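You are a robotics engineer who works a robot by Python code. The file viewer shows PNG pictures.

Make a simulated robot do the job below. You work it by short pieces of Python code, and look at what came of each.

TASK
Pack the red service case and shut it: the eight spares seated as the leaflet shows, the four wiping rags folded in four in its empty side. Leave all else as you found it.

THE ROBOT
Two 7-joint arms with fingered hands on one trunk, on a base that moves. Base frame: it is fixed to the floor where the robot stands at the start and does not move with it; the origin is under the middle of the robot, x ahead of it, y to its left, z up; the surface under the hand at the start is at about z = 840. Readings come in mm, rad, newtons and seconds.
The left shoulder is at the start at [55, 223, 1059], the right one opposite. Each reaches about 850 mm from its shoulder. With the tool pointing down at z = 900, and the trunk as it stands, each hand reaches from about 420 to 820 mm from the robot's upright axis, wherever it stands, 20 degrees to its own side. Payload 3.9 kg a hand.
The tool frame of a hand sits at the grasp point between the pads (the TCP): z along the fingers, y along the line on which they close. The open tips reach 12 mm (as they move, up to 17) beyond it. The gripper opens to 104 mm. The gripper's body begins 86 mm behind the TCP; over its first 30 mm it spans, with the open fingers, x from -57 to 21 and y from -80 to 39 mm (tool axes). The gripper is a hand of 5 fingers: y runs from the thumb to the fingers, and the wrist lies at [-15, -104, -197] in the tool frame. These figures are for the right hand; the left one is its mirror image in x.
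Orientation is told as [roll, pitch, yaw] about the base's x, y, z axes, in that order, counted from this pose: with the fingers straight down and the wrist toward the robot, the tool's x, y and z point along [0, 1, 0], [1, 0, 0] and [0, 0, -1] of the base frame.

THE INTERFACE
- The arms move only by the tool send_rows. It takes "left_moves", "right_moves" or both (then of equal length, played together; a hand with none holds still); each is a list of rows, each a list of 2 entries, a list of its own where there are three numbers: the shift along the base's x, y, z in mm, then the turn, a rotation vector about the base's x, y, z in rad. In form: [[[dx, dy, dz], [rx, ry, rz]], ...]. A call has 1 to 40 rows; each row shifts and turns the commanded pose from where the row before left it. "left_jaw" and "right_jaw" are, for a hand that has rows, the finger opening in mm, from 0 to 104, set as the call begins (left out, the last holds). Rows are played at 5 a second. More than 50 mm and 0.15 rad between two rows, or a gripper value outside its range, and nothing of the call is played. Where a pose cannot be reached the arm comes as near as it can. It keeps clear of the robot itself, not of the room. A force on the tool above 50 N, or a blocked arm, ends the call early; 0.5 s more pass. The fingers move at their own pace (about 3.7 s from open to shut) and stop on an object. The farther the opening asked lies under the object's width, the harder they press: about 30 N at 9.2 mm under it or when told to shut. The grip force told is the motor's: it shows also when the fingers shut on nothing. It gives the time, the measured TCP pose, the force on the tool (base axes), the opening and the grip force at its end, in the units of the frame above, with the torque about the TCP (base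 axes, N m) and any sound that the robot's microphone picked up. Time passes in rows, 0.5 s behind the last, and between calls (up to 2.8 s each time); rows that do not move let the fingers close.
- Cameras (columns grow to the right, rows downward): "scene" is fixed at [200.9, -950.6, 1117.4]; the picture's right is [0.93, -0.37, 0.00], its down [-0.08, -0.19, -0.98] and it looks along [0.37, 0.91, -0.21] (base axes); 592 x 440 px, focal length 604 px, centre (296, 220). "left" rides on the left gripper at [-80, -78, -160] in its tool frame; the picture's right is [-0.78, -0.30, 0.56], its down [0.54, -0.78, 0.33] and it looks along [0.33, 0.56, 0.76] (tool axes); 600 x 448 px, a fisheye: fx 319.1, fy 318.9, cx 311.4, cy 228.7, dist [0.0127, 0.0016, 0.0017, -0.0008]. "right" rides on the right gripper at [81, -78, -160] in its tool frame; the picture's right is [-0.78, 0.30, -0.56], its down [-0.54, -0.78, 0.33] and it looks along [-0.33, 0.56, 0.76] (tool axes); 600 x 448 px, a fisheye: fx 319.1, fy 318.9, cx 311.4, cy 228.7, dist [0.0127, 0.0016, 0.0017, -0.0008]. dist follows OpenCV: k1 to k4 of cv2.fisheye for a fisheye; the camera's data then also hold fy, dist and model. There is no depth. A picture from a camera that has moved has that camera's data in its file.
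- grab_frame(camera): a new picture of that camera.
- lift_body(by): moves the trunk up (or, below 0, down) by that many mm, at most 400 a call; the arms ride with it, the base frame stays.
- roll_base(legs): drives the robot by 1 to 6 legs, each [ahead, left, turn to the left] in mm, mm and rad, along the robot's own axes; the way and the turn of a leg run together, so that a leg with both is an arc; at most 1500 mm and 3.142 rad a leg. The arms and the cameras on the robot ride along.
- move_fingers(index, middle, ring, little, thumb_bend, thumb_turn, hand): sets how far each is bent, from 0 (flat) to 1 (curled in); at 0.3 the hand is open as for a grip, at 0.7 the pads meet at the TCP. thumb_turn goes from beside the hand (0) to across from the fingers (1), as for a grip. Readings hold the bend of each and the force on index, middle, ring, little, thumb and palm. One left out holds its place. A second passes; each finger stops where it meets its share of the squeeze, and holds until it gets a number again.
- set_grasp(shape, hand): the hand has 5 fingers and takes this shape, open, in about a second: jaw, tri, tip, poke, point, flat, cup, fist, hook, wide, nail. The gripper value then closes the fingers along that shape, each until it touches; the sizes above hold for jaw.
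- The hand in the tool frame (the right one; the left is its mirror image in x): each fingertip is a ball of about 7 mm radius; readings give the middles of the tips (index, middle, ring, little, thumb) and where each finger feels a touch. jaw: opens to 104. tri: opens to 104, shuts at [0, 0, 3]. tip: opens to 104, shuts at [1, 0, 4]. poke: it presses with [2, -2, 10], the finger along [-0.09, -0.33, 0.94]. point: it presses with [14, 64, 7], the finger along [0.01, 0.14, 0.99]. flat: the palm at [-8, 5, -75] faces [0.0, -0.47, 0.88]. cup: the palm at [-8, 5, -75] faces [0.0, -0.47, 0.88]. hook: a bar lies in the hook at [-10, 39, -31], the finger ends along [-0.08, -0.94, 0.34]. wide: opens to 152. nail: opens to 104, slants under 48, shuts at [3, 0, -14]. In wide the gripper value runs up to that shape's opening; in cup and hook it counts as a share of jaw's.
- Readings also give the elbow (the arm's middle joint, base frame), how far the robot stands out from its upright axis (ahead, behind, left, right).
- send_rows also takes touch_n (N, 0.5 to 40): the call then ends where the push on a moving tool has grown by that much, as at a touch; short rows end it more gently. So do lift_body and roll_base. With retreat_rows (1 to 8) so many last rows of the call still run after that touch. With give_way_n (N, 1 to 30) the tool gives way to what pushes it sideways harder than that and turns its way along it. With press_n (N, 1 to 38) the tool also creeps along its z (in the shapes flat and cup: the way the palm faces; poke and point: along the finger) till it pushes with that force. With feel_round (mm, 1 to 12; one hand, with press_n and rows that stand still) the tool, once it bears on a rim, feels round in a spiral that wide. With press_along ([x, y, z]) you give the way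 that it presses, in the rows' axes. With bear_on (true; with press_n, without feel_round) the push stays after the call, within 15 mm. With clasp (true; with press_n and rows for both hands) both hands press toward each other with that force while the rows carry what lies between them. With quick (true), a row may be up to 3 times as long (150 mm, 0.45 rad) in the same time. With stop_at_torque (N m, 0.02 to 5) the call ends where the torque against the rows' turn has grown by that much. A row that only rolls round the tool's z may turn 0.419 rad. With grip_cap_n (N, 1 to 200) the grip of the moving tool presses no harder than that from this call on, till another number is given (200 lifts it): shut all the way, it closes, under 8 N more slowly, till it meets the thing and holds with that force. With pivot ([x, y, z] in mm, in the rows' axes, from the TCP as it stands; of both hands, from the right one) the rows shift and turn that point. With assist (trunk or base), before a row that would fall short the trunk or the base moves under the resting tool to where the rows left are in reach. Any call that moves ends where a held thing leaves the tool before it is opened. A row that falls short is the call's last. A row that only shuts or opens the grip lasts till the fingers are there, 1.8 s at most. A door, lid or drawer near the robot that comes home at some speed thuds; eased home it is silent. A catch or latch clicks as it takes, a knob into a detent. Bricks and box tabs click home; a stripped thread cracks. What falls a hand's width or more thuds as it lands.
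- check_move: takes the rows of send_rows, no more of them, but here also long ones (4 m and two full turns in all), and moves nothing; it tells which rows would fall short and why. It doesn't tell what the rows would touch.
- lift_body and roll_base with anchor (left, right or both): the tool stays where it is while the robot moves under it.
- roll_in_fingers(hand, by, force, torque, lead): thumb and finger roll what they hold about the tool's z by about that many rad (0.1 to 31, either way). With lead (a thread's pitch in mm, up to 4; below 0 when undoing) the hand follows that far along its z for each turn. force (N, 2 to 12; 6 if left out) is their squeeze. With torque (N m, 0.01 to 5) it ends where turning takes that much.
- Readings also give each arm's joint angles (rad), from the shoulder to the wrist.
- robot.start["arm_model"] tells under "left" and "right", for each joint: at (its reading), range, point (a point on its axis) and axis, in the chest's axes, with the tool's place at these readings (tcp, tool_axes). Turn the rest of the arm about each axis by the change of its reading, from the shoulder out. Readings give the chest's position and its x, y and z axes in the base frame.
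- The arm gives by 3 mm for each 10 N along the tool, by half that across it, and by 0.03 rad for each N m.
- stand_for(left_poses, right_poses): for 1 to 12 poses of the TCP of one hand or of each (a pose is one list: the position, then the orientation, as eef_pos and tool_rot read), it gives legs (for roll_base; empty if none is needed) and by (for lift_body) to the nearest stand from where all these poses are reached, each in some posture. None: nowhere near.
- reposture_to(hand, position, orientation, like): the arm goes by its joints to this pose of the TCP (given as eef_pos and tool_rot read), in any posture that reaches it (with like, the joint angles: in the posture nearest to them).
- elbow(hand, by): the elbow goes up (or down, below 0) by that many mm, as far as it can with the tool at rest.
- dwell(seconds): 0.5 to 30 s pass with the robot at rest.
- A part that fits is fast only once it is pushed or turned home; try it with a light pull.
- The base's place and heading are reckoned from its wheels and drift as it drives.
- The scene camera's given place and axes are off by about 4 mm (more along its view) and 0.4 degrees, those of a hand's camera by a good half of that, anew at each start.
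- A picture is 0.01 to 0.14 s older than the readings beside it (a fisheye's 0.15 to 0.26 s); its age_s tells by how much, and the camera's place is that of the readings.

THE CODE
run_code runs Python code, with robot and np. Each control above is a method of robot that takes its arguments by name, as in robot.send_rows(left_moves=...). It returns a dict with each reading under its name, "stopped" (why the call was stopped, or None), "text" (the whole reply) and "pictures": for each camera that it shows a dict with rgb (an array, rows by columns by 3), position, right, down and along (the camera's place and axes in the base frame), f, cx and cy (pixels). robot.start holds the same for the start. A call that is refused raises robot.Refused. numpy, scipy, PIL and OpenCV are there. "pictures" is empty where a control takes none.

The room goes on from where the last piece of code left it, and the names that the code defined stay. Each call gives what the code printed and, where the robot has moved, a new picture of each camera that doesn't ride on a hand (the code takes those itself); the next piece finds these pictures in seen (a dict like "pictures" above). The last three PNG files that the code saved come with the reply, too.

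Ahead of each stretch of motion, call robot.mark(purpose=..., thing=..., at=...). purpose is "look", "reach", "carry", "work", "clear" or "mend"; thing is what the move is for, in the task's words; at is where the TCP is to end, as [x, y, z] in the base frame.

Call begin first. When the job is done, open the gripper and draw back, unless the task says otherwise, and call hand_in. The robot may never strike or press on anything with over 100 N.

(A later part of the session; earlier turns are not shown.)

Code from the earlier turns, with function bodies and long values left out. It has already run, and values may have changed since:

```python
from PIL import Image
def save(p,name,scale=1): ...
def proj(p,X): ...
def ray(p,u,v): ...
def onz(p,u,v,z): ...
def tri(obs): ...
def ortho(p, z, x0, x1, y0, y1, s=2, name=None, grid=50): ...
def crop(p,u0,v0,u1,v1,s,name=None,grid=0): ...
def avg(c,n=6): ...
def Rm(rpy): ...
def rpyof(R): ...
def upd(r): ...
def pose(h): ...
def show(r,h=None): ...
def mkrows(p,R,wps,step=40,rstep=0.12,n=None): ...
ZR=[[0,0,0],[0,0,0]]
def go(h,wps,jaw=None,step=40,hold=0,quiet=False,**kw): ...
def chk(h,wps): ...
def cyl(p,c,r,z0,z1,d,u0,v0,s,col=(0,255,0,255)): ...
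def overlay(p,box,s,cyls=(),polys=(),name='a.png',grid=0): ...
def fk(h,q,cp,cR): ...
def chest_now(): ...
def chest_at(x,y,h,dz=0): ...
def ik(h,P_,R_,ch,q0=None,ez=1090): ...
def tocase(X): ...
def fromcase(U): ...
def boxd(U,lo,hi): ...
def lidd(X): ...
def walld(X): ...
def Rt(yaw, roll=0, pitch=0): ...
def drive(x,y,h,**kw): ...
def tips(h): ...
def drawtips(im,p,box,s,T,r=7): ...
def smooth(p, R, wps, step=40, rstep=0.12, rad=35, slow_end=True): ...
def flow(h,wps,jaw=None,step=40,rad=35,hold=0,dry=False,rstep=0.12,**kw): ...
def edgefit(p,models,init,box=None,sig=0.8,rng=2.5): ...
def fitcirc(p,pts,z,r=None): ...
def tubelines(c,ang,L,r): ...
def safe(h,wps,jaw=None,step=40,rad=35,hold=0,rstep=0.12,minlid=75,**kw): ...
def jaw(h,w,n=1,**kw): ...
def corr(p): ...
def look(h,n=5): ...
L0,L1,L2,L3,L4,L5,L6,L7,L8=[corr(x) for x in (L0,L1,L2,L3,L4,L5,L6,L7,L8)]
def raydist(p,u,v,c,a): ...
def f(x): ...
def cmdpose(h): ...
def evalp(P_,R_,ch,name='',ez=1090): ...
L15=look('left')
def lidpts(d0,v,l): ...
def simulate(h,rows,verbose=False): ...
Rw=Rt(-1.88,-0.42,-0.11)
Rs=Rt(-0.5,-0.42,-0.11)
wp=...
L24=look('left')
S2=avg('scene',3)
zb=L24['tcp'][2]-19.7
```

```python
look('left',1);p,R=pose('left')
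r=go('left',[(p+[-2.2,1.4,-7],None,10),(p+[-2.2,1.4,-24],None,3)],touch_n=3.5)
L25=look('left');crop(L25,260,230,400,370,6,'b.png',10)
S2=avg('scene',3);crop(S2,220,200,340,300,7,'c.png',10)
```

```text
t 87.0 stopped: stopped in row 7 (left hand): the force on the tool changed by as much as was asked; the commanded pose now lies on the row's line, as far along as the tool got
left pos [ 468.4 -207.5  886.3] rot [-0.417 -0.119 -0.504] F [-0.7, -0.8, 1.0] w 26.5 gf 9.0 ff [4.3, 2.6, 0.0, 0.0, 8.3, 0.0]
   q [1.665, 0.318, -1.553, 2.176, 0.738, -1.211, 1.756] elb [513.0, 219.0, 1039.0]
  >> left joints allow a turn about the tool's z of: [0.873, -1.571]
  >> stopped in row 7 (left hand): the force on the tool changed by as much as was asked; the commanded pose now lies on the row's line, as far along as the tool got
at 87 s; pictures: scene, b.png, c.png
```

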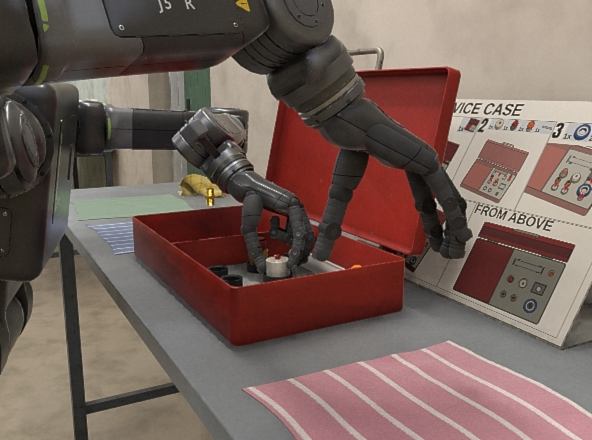

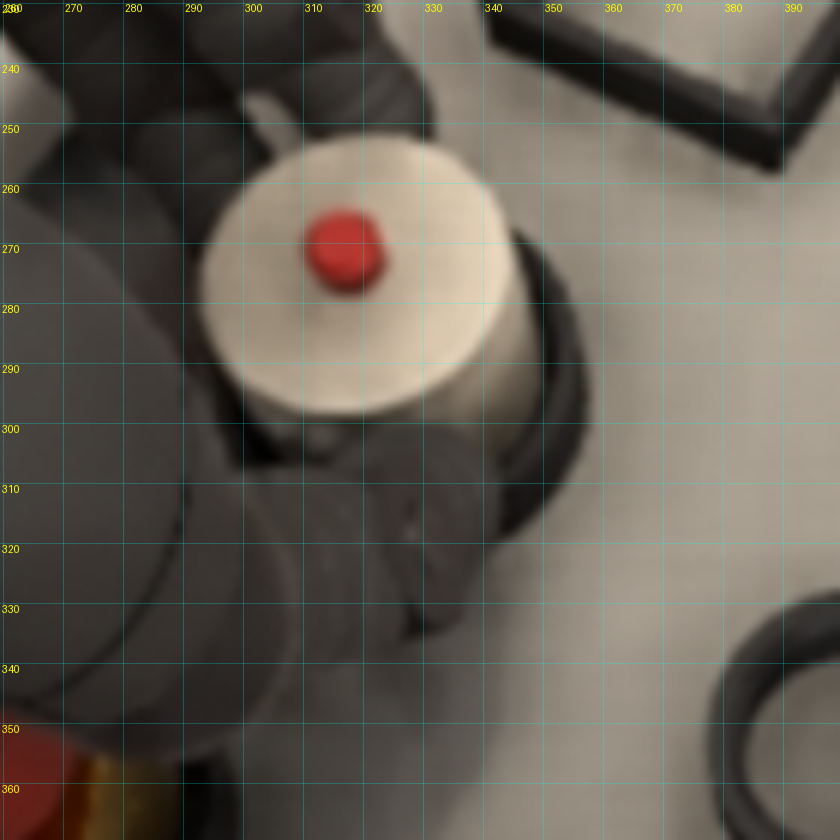

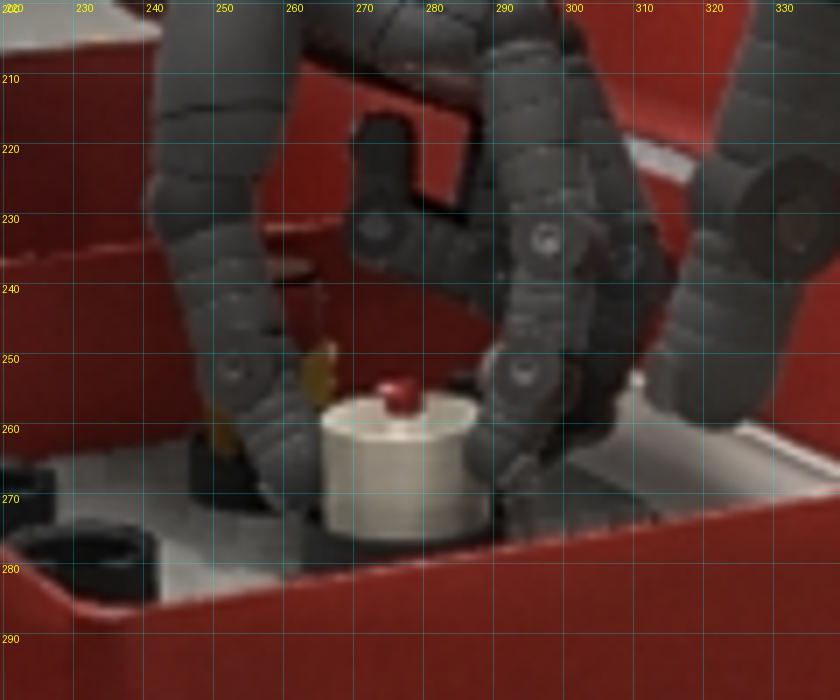

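```python
robot.mark(purpose='clear',thing='white round spare',at=[470,-200,940])
r=upd(robot.send_rows(left_moves=[[[0,0,1],[0,0,0]],ZR,ZR,ZR],left_jaw=42));show(r,'left')
look('left',1);p,R=pose('left')
r=safe('left',[(p+[0,0,25],None),(p+[2,4,58],None)],step=20)
L26=look('left');crop(L26,280,250,420,390,6,'b.png',10)
S2=avg('scene',3);crop(S2,220,200,340,300,7,'c.png',10)
```

```text
t 88.2 stopped: None
left pos [ 467.3 -207.8  887.2] rot [-0.417 -0.119 -0.504] F [-0.3, -0.6, 0.0] w 40.5 gf 0.0 ff [0.1, 0.0, 0.1, 0.2, 0.0, 0.0]
   q [1.667, 0.316, -1.552, 2.18, 0.738, -1.216, 1.758] elb [513.0, 218.0, 1040.0]
  >> left joints allow a turn about the tool's z of: [0.873, -1.571]
t 89.3 stopped: None
left pos [ 469.4 -203.5  945.4] rot [-0.417 -0.119 -0.504] F [-0.2, -0.5, 0.2] w 40.8 gf 0.0 ff [0.0, 0.0, 0.1, 0.0, 0.1, 0.0]
   q [1.787, 0.326, -1.447, 2.175, 0.929, -1.25, 1.714] elb [513.0, 222.0, 1079.0]
  >> left joints allow a turn about the tool's z of: [0.873, -1.571]
at 89 s; pictures: scene, b.png, c.png
```

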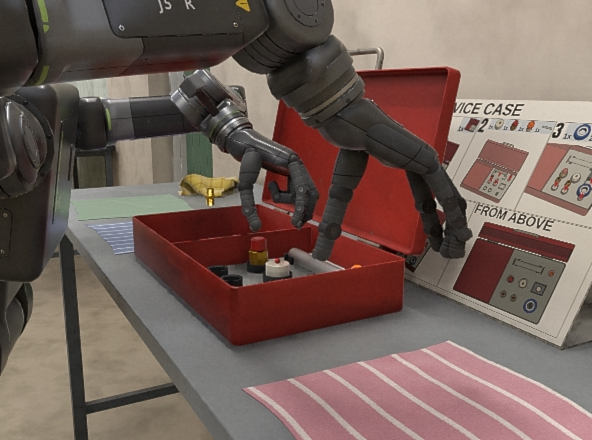

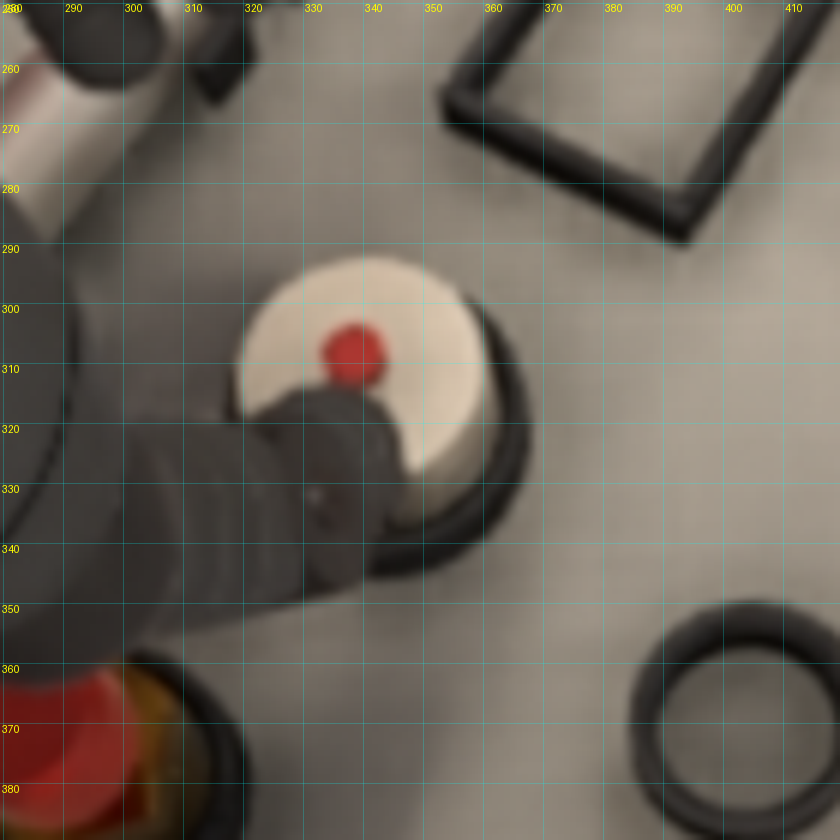

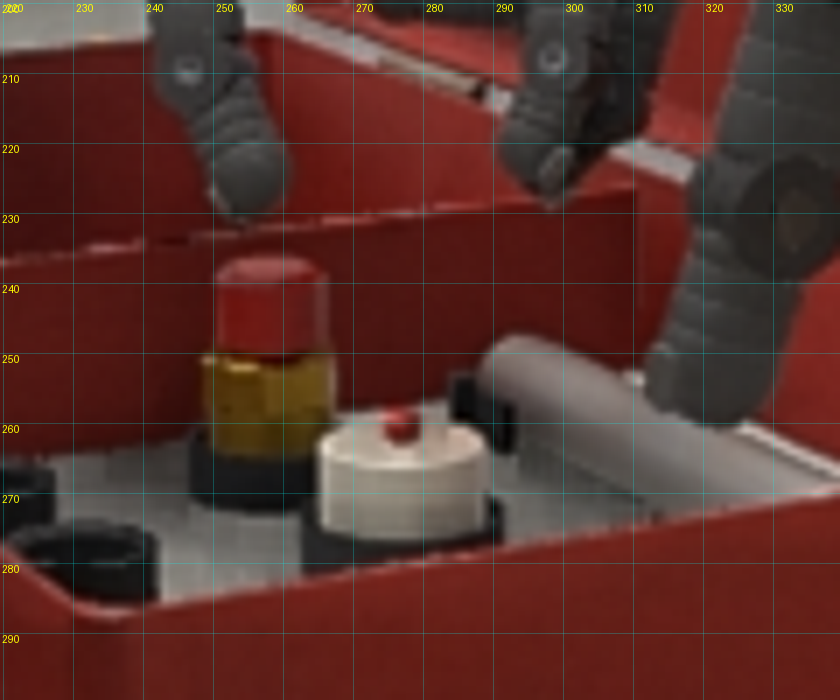

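```python
a=ortho(L26,862,330,520,-370,-130,3,None,20);b=ortho(L26,910,330,520,-370,-130,3,None,20)
im=Image.new('RGB',(1440,570));im.paste(a,(0,0));im.paste(b,(720,0));im.save('a.png')
crop(L24,430,230,500,310,10,'b.png',10);crop(L7,490,145,560,215,10,'c.png',10)
```

```text
at 89 s; pictures: a.png, b.png, c.png
```

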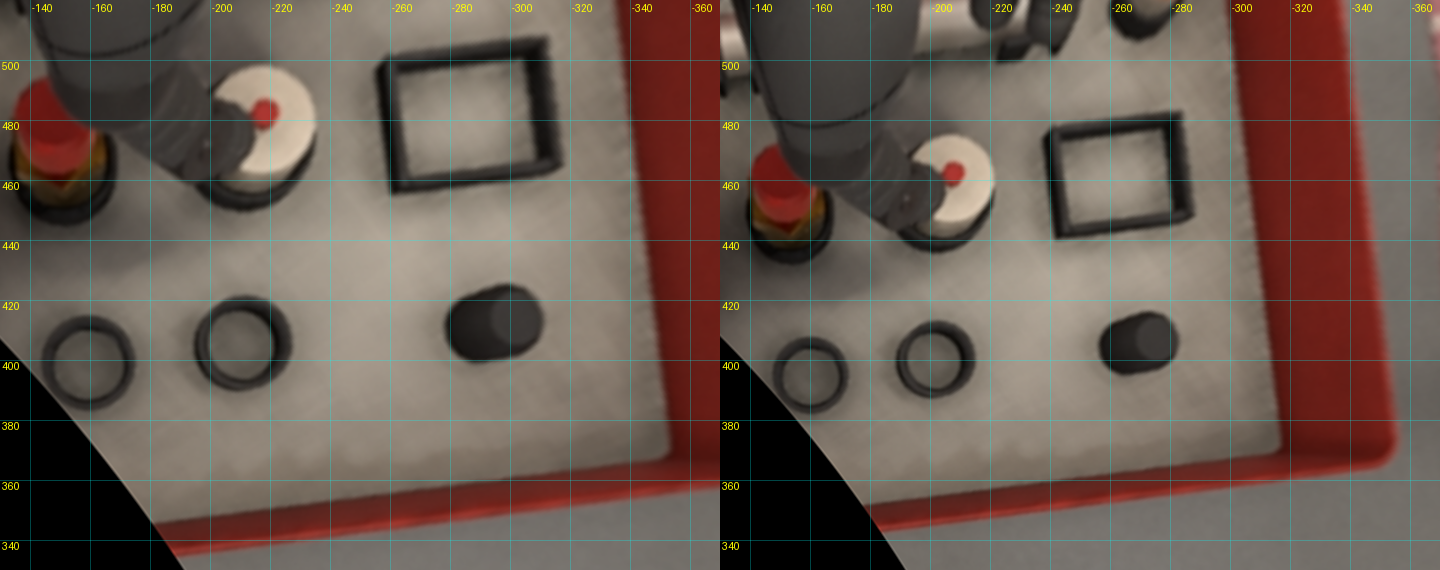

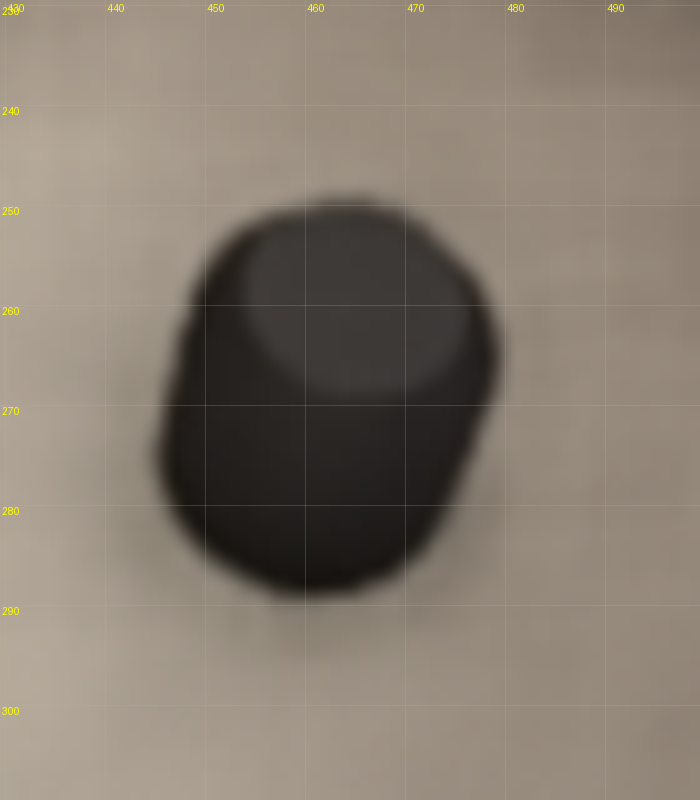

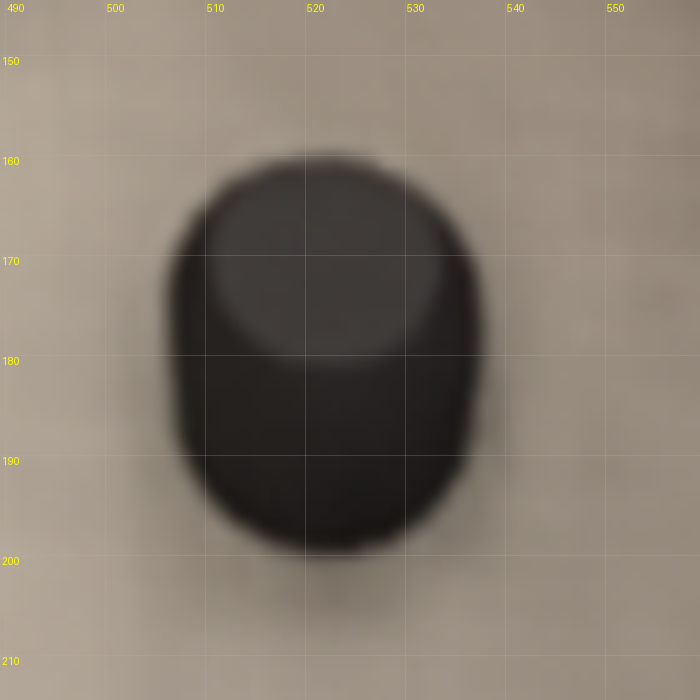

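```python
print('post top',tri([(L24,465,259.3),(L7,522,170.3)]),fitcirc(L24,[(445,275),(449,284),(461,289.3),(471,285)],862))
print('tape',tri([(L4,329,129.5),(L3,366.3,104.3)]))
for z in (855,857,859): print(z,fitcirc(L15,[(310,437),(318,414),(345,401),(370,413),(378,437)],z),fitcirc(L4,[(306.5,137),(315,118),(337,108.5),(353,122),(343,143),(321,152.5)],z))
print(fitcirc(L4,[(360.5,132),(355,148),(343,158),(330,161)],840))
ch=chest_now()
for yw in (-0.9,-1.1,-1.3,-1.45):
    evalp(np.array([411,-289.5,885]),Rt(yw,0.13,-0.08),ch,'post %.2f'%yw)
for yw in (-1.2,-1.45):
    evalp(np.array([800,83,852]),Rt(yw,0.13,-0.08),ch,'tape %.2f'%yw,1050)
```

```text
post top (array([ 407.9, -281.8,  895.5]), [[-0.3, -0.8], [0.4, 0.8]]) (array([ 409.4, -288.5,   11.2]), np.float64(0.1))
tape (array([794.1,  85.9, 857.3]), [[-0.1, -0.1], [0.1, 0.1]])
855 (array([794.5,  81.2,  26.2]), np.float64(0.4)) (array([796.9,  84.9,  27.9]), np.float64(1.5))
857 (array([793.1,  81.1,  25.9]), np.float64(0.4)) (array([794.8,  85.9,  27.6]), np.float64(1.5))
859 (array([791.7,  81.1,  25.6]), np.float64(0.4)) (array([792.7,  86.9,  27.3]), np.float64(1.5))
(array([792.3,  87. ,  25.6]), np.float64(0.0))
post -0.90 err   0.0 fore  114 up  114 cam  342 flange  234 fing  141 wall  361/ 426 q [ 1.83 -0.19 -1.58  1.86  0.92 -1.44  1.33] [ 488.   55. 1090.]
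post -1.10 err   0.0 fore  104 up  104 cam  335 flange  225 fing  143 wall  351/ 428 q [ 1.83 -0.12 -1.59  1.88  0.94 -1.28  1.14] [ 496.   76. 1090.]
post -1.30 err   0.0 fore   96 up   96 cam  323 flange  214 fing  147 wall  343/ 431 q [ 1.83 -0.06 -1.59  1.89  1.01 -1.12  0.93] [ 502.   95. 1090.]
post -1.45 err   0.0 fore   92 up   92 cam  311 flange  207 fing  151 wall  338/ 433 q [ 1.83 -0.03 -1.6   1.87  1.09 -1.    0.74] [ 505.  106. 1090.]
tape -1.20 err   0.0 fore  128 up  244 cam   74 flange  150 fing  180 wall   62/  -2 q [ 1.69  0.68 -1.55  1.09  1.95 -0.92 -0.83] [ 479.  333. 1047.]
tape -1.45 err   0.0 fore  135 up  215 cam   98 flange  179 fing  172 wall   48/   2 q [ 1.68  0.59 -1.53  0.87  2.14 -1.11 -1.22] [ 491.  306. 1046.]
at 89 s; pictures: none, as the robot has not moved
```

```python
Rp=Rt(-1.35,0.13,-0.08)
wp=[([478,-80,980],Rt(-0.45,-0.3,-0.1)),([480,80,1000],Rt(-0.5,-0.2,0)),([488,170,1000],Rt(-0.58,-0.1,0)),([570,240,985],Rt(-0.7)),([715,225,950],Rt(-1.05,0.08,-0.08)),([785,115,910],Rp),([792,84,885],Rp)]
flow('left',wp,dry=True,step=38)
robot.mark(purpose='reach',thing='blue roll spare',at=[794,83,853])
r=safe('left',wp,jaw=74,step=38)
L27=look('left');save(L27,'a.png',2);crop(L27,280,220,420,360,7,'b.png',10)
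```

```text
sim gaps: arm-lid 90 cam-lid 43 hand-lid 45 wall 8; end elbow [ 482.  325. 1036.] [ 1.63  0.65 -1.3   1.03  1.89 -1.15 -0.97]
22 every row is in reach
t 94.3 stopped: None
left pos [792.8  84.4 885.1] rot [ 0.131 -0.084 -1.354] F [-0.3, -0.4, 0.1] w 72.5 gf 0.1 ff [0.1, 0.1, 0.0, 0.1, 0.0, 0.0]
   q [1.635, 0.658, -1.316, 1.031, 1.902, -1.143, -0.974] elb [482.0, 327.0, 1038.0]
  >> left joints allow a turn about the tool's z of: [0.524, -3.142]
at 94 s; pictures: scene, a.png, b.png
```

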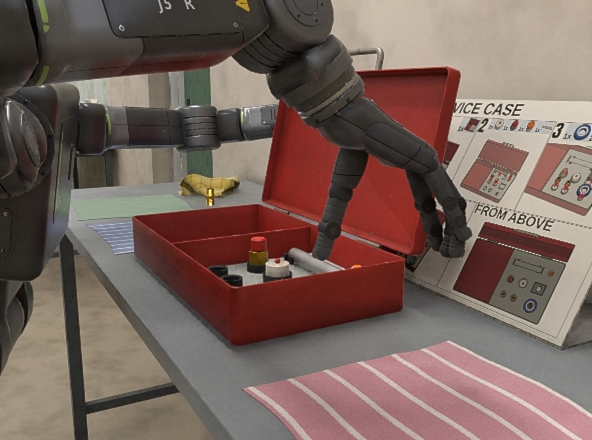

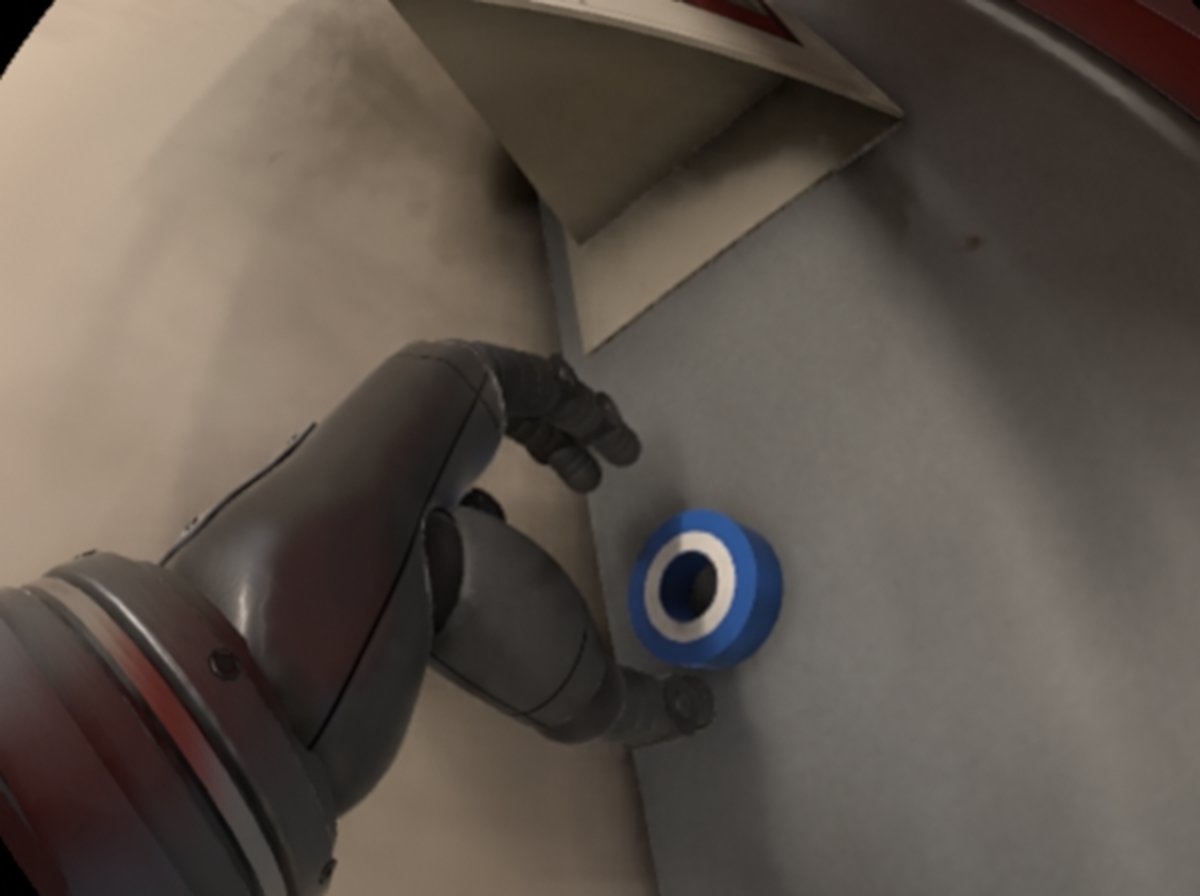

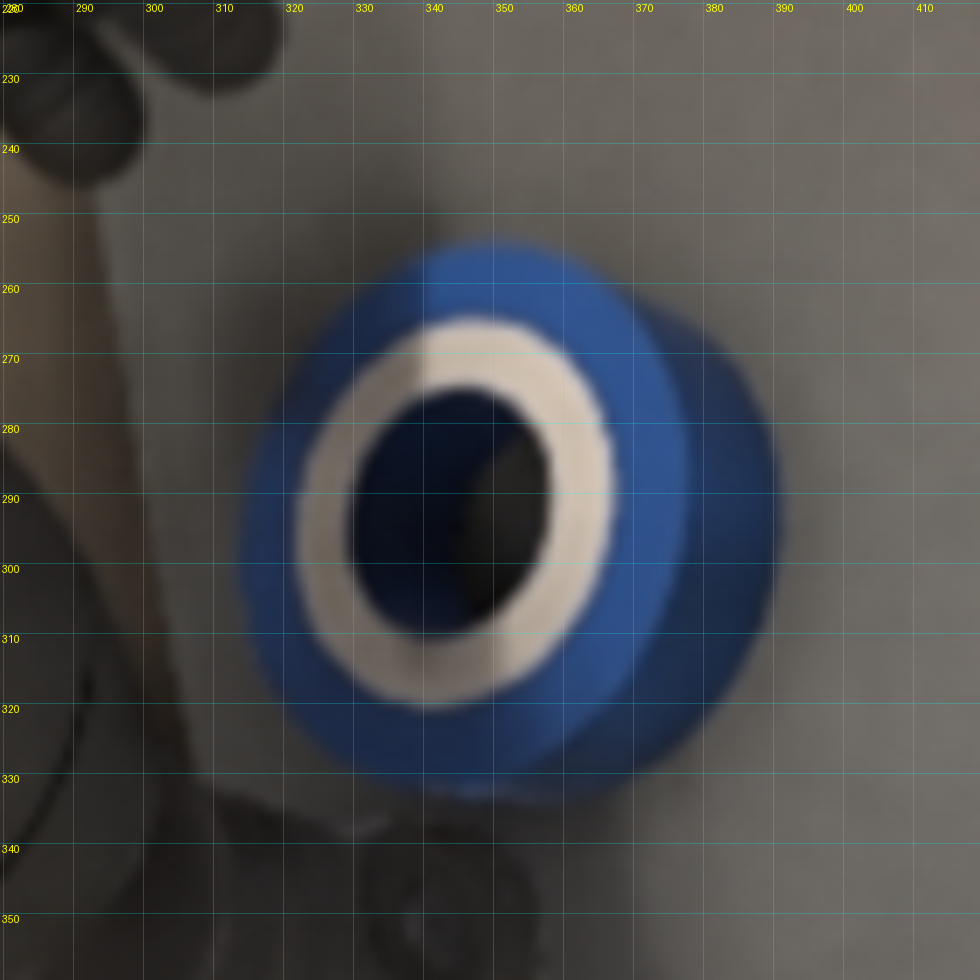

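```python
hole=[(346,274.5),(355,279),(358.5,290),(354,303),(341,311.3),(332,306),(329,294),(334,281)]
outer=[(351,254),(368,261),(378,287),(370,314),(350,331),(325,326),(313.5,298),(325,268)]
print('bottom',fitcirc(L27,[(380,267),(388,279),(391.5,294),(387,312),(378,325),(364,333)],840,27))
for z in (855,857,859): print(z,fitcirc(L27,hole,z),fitcirc(L27,outer,z))
print('wall',[tocase(onz(L27,u,v,840)).round() for u,v in [(270,100),(292,240),(303,315),(320,400)]])
```

```text
bottom (array([793.7,  84.9]), np.float64(0.4))
855 (array([795.3,  83.8,  12.7]), np.float64(0.4)) (array([795. ,  83.8,  27.3]), np.float64(0.4))
857 (array([793.9,  84.6,  12.5]), np.float64(0.4)) (array([793.6,  84.6,  27. ]), np.float64(0.4))
859 (array([792.5,  85.4,  12.4]), np.float64(0.4)) (array([792.2,  85.4,  26.7]), np.float64(0.4))
wall [array([ 290., -370.,  840.]), array([ 291., -130.,  840.]), array([293., -57., 840.]), array([292.,  13., 840.])]
at 94 s; pictures: none, as the robot has not moved
```

```python
Rp=Rt(-1.35,0.13,0)
tg=np.array([793.8,84.6,851.3])-Rp@[0,0.5,3.3];print(tg)
flow('left',[(tg+[0,0,14],Rp),(tg,None)],dry=True,step=10)
r=go('left',[(tg+[0,0,14],Rp,12),(tg,None,6)],touch_n=4)
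jaw('left',36,grip_cap_n=12)
L28=look('left');overlay(L28,(270,220,420,370),6,[(793.8,84.6,27,840,857),(793.8,84.6,12.5,857,857)],name='a.png',grid=10)
```

```text
[793.27308936  84.99417222 854.57215425]
sim gaps: arm-lid 81 cam-lid 42 hand-lid 105 wall 5; end elbow [ 487.  315. 1033.] [ 1.62  0.62 -1.37  1.    1.85 -1.14 -0.96]
4 every row is in reach
t 96.1 stopped: None
left pos [793.4  84.2 854. ] rot [ 0.127 -0.002 -1.346] F [-0.4, -0.6, 0.1] w 72.5 gf 0.0 ff [0.0, 0.0, 0.1, 0.0, 0.1, 0.0]
   q [1.616, 0.623, -1.351, 1.007, 1.84, -1.141, -0.955] elb [486.0, 316.0, 1032.0]
  >> left joints allow a turn about the tool's z of: [0.524, -3.142]
t 97.7 stopped: None
left pos [793.4  84.2 853.9] rot [ 0.127 -0.002 -1.346] F [-0.3, -0.6, 0.2] w 46.5 gf 12.0 ff [5.7, 5.6, 0.0, 0.0, 11.4, 0.0]
   q [1.616, 0.623, -1.351, 1.007, 1.84, -1.141, -0.955] elb [486.0, 316.0, 1032.0]
  >> left joints allow a turn about the tool's z of: [0.524, -3.142]
[[-9.3, 29.0, 4.5], [8.2, 29.1, 4.4], [25.0, -7.4, -61.1], [36.3, -8.1, -67.1], [-0.5, -32.1, 2.4]]
at 98 s; pictures: scene, a.png
```

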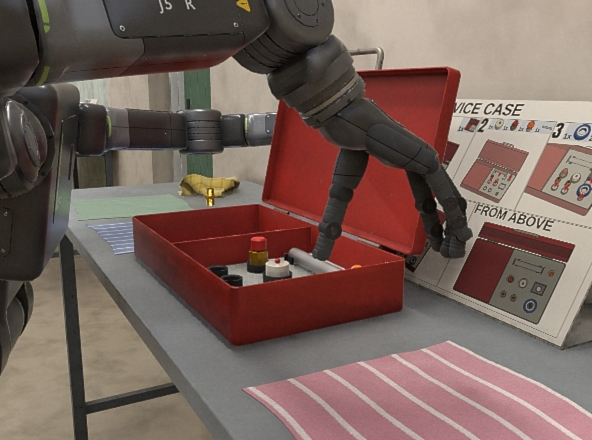

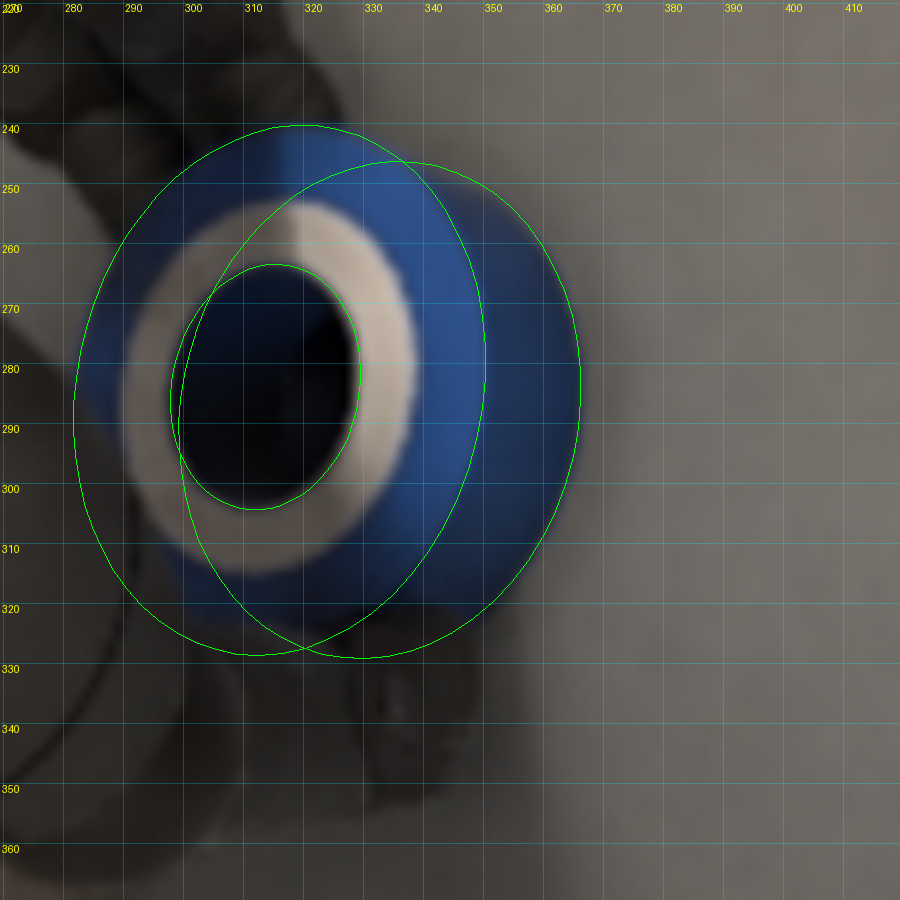

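```python
Rs=Rt(-0.9,0.127,0)
wp=[([791,88,885],Rp),([775,135,915],Rt(-1.3,0.13,-0.05)),([710,230,955],Rt(-1.05,0.08,-0.05)),([570,240,985],Rt(-0.7,0.05,0)),([488,170,1000],Rt(-0.58,0.05,0)),([480,70,1000],Rt(-0.5,0.05,0)),([450,-120,975],Rt(-0.7,0.1,0)),([412,-288,965],Rs),([410,-289,945],Rs)]
flow('left',wp,dry=True,step=38,rad=25)
robot.mark(purpose='carry',thing='blue roll spare',at=[410,-289,878])
r=safe('left',wp,step=38,rad=25)
L29=look('left');save(L29,'a.png',2);crop(L29,280,220,420,360,7,'b.png',10)
R5=look('right');crop(R5,0,180,160,380,5,'c.png',10)
```

```text
sim gaps: arm-lid 59 cam-lid 39 hand-lid 50 wall 8; end elbow [ 477.   55. 1146.] [ 2.   -0.2  -1.49  1.76  1.19 -1.43  1.23]
26 every row is in reach
t 103.4 stopped: None
left pos [ 409.7 -289.5  945.3] rot [ 0.126  0.    -0.902] F [-0.4, -0.1, 0.0] w 46.0 gf 11.4 ff [5.8, 5.5, 0.0, 0.0, 11.4, 0.0]
   q [2.119, -0.185, -1.569, 1.775, 1.272, -1.318, 1.272] elb [467.0, 61.0, 1180.0]
  >> left joints allow a turn about the tool's z of: [2.094, -0.349]
at 103 s; pictures: scene, a.png, b.png, c.png
```

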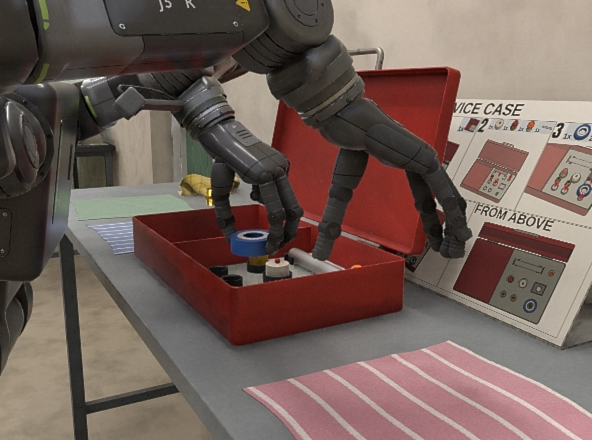

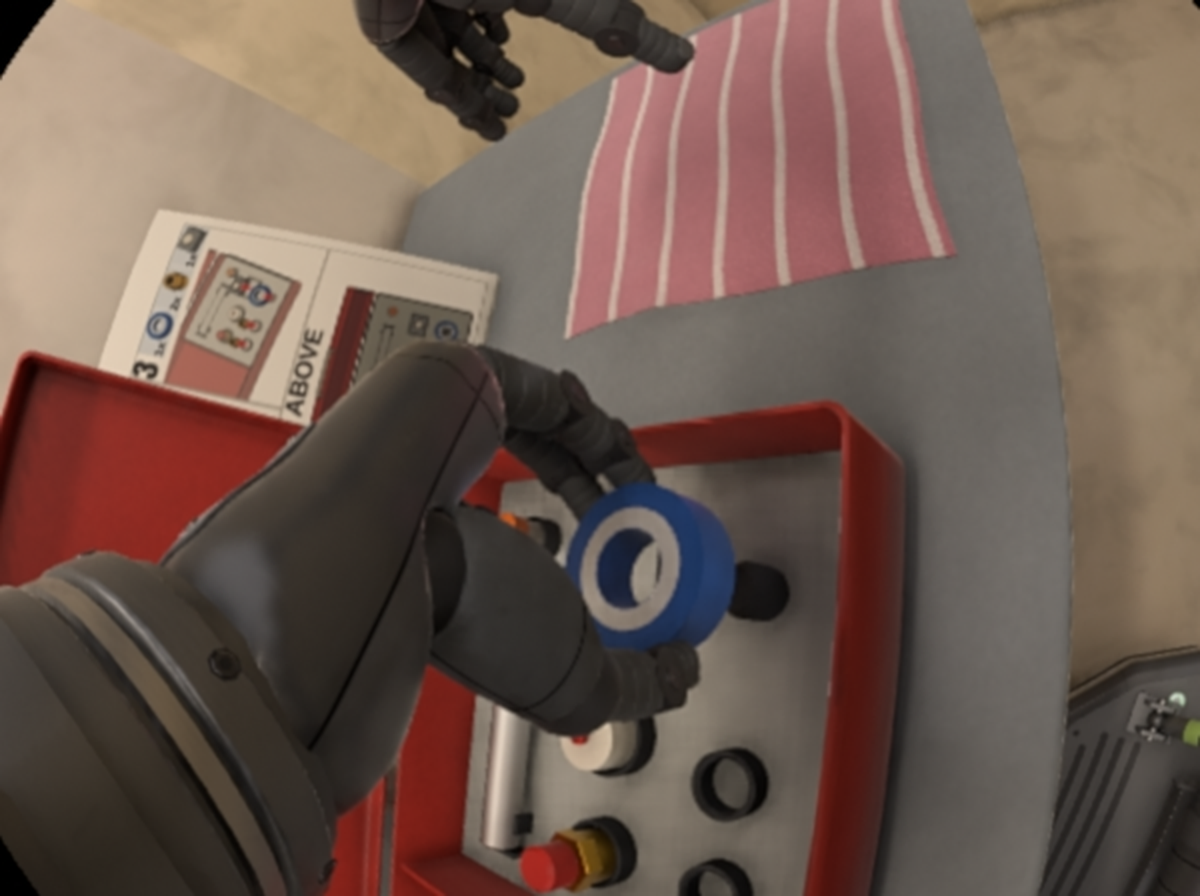

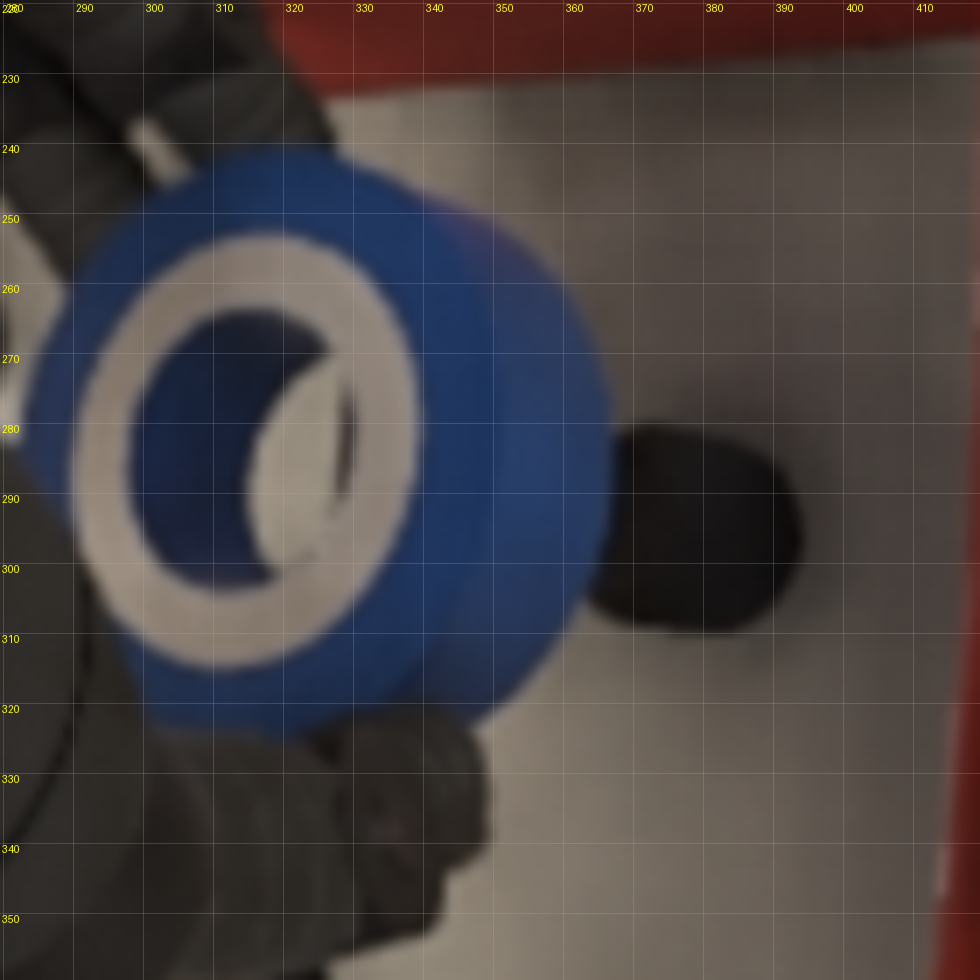

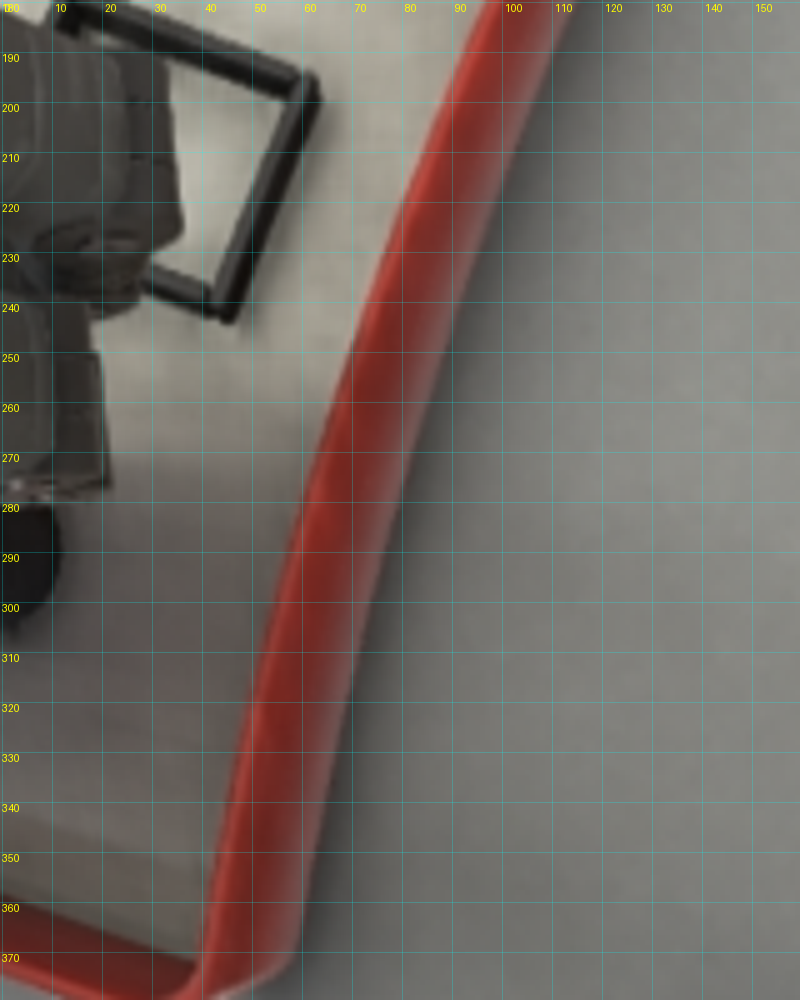

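```python
zt=L29['tcp'][2]+3.1;print(L29['tcp'])
print('hole',fitcirc(L29,[(315,263.3),(325,268),(330.3,281),(326,296),(312,304.3),(302,299),(297.7,286),(302,271)],zt))
print('post',fitcirc(L29,[(386,283.5),(391.5,288),(394.3,296),(391.5,305),(383,310)],862,11.3),fitcirc(L29,[(386,283.5),(391.5,288),(394.3,296),(391.5,305),(383,310)],862))
overlay(L29,(330,250,420,330),10,[(408.8,-290,11.3,862,880)],name='a.png')
```

```text
[ 409.71883286 -289.3553599   945.1345252 ]
hole (array([ 409.9, -289.1,   12.7]), np.float64(0.3))
post (array([ 409.8, -289.2]), np.float64(0.3)) (array([ 409.5, -289.2,   11.1]), np.float64(0.2))
at 103 s; pictures: a.png
```

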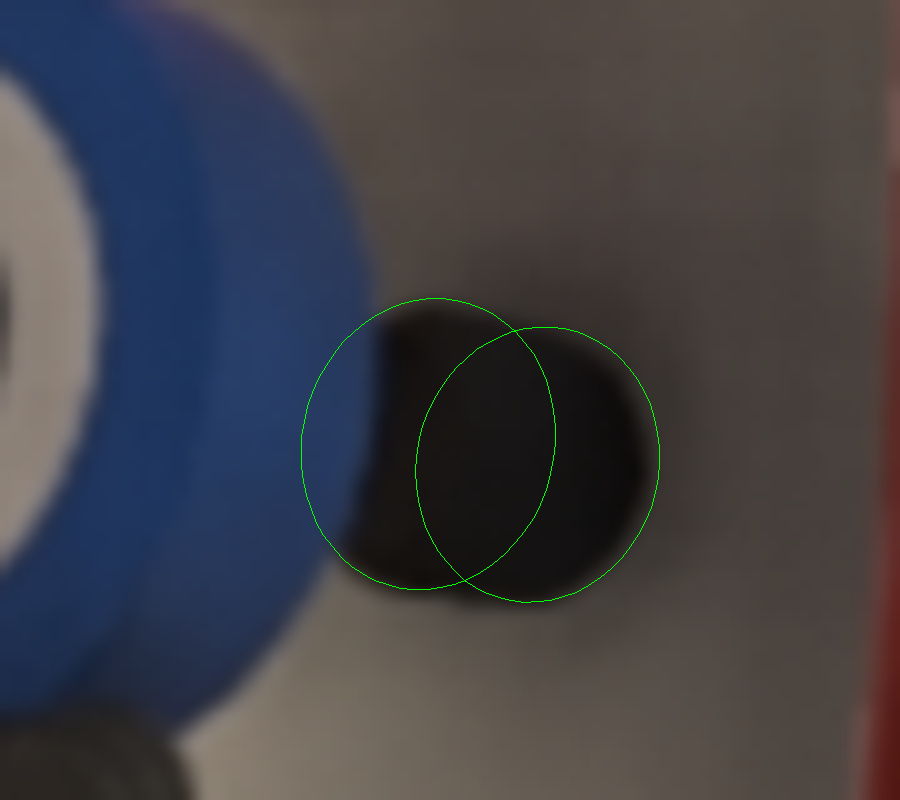

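```python
look('left',1);p,R=pose('left')
r=go('left',[([p[0],p[1],903],None,20),([p[0],p[1],877],None,4)],touch_n=3.5)
L30=look('left');crop(L30,260,200,420,360,6,'b.png',10)
R5=look('right');crop(R5,0,180,160,380,4,'c.png',10)
```

```text
t 106.9 stopped: None
left pos [ 409.8 -288.6  877.1] rot [ 0.126 -0.003 -0.902] F [-0.2, -0.4, -0.1] w 46.0 gf 12.4 ff [5.8, 5.5, 0.0, 0.1, 11.4, 0.1]
   q [1.881, -0.201, -1.614, 1.817, 1.033, -1.388, 1.311] elb [485.0, 53.0, 1106.0]
  >> left joints allow a turn about the tool's z of: [2.094, -0.524]
at 107 s; pictures: scene, b.png, c.png
```

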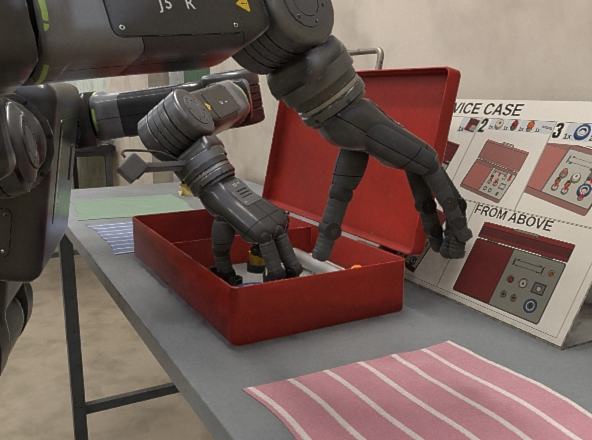

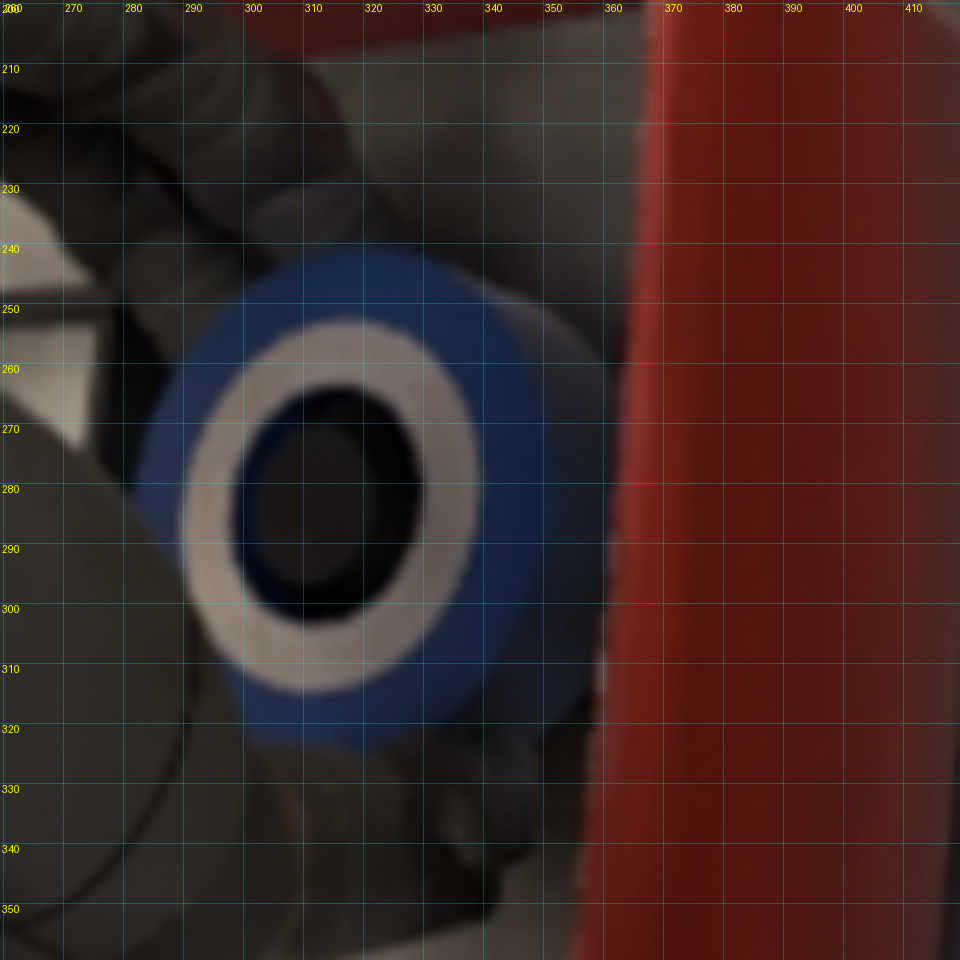

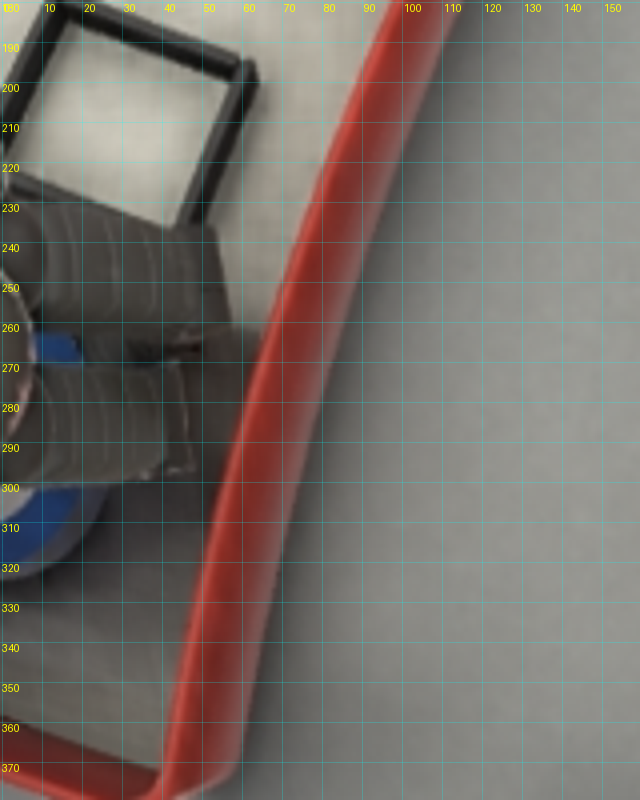

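```python
robot.mark(purpose='clear',thing='blue roll spare',at=[410,-289,940])
jaw('left',59)
look('left',1);p,R=pose('left')
r=go('left',[(p+[0,0,20],None,12)],quiet=True)
Rb=Rt(-0.15)
wp=[([413,-285,950],None),([455,-120,980],Rt(-0.7,0.05)),([482,70,1000],Rt(-0.5)),([490,200,1000],Rt(-0.5)),([545,470,945],Rb),([552,495,903],Rb)]
flow('left',wp,dry=True,step=40,rad=30)
robot.mark(purpose='reach',thing='first brass fitting',at=[553,496,876])
r=safe('left',wp,jaw=44,step=40,rad=30)
L31=look('left');save(L31,'a.png',2);crop(L31,280,220,420,360,7,'b.png',10)
```

```text
t 108.5 stopped: None
left pos [ 409.5 -288.7  877.2] rot [ 0.126 -0.003 -0.902] F [-0.1, -0.3, 0.2] w 58.5 gf 0.1 ff [0.0, 0.0, 0.0, 0.0, 0.1, 0.1]
   q [1.881, -0.201, -1.616, 1.817, 1.033, -1.388, 1.311] elb [485.0, 53.0, 1106.0]
  >> left joints allow a turn about the tool's z of: [2.094, -0.524]
[[-8.5, 36.8, 3.7], [9.2, 35.1, 4.1], [25.4, -7.2, -56.2], [36.8, -6.8, -62.9], [-0.2, -38.5, 3.2]]
sim gaps: arm-lid 54 cam-lid 216 hand-lid 46 wall 189; end elbow [ 152.  508. 1055.] [ 1.79  1.88 -1.49  1.75  1.67 -1.08 -0.16]
22 every row is in reach
t 114.5 stopped: None
left pos [550.2 496.5 903.2] rot [ 0.     0.    -0.154] F [-0.1, -0.8, 0.0] w 44.0 gf 0.0 ff [0.0, 0.0, 0.0, 0.0, 0.1, 0.0]
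   q [1.796, 1.89, -1.484, 1.751, 1.676, -1.086, -0.162] elb [151.0, 509.0, 1055.0]
  >> left joints allow a turn about the tool's z of: [1.745, -1.745]
at 114 s; pictures: scene, a.png, b.png
```

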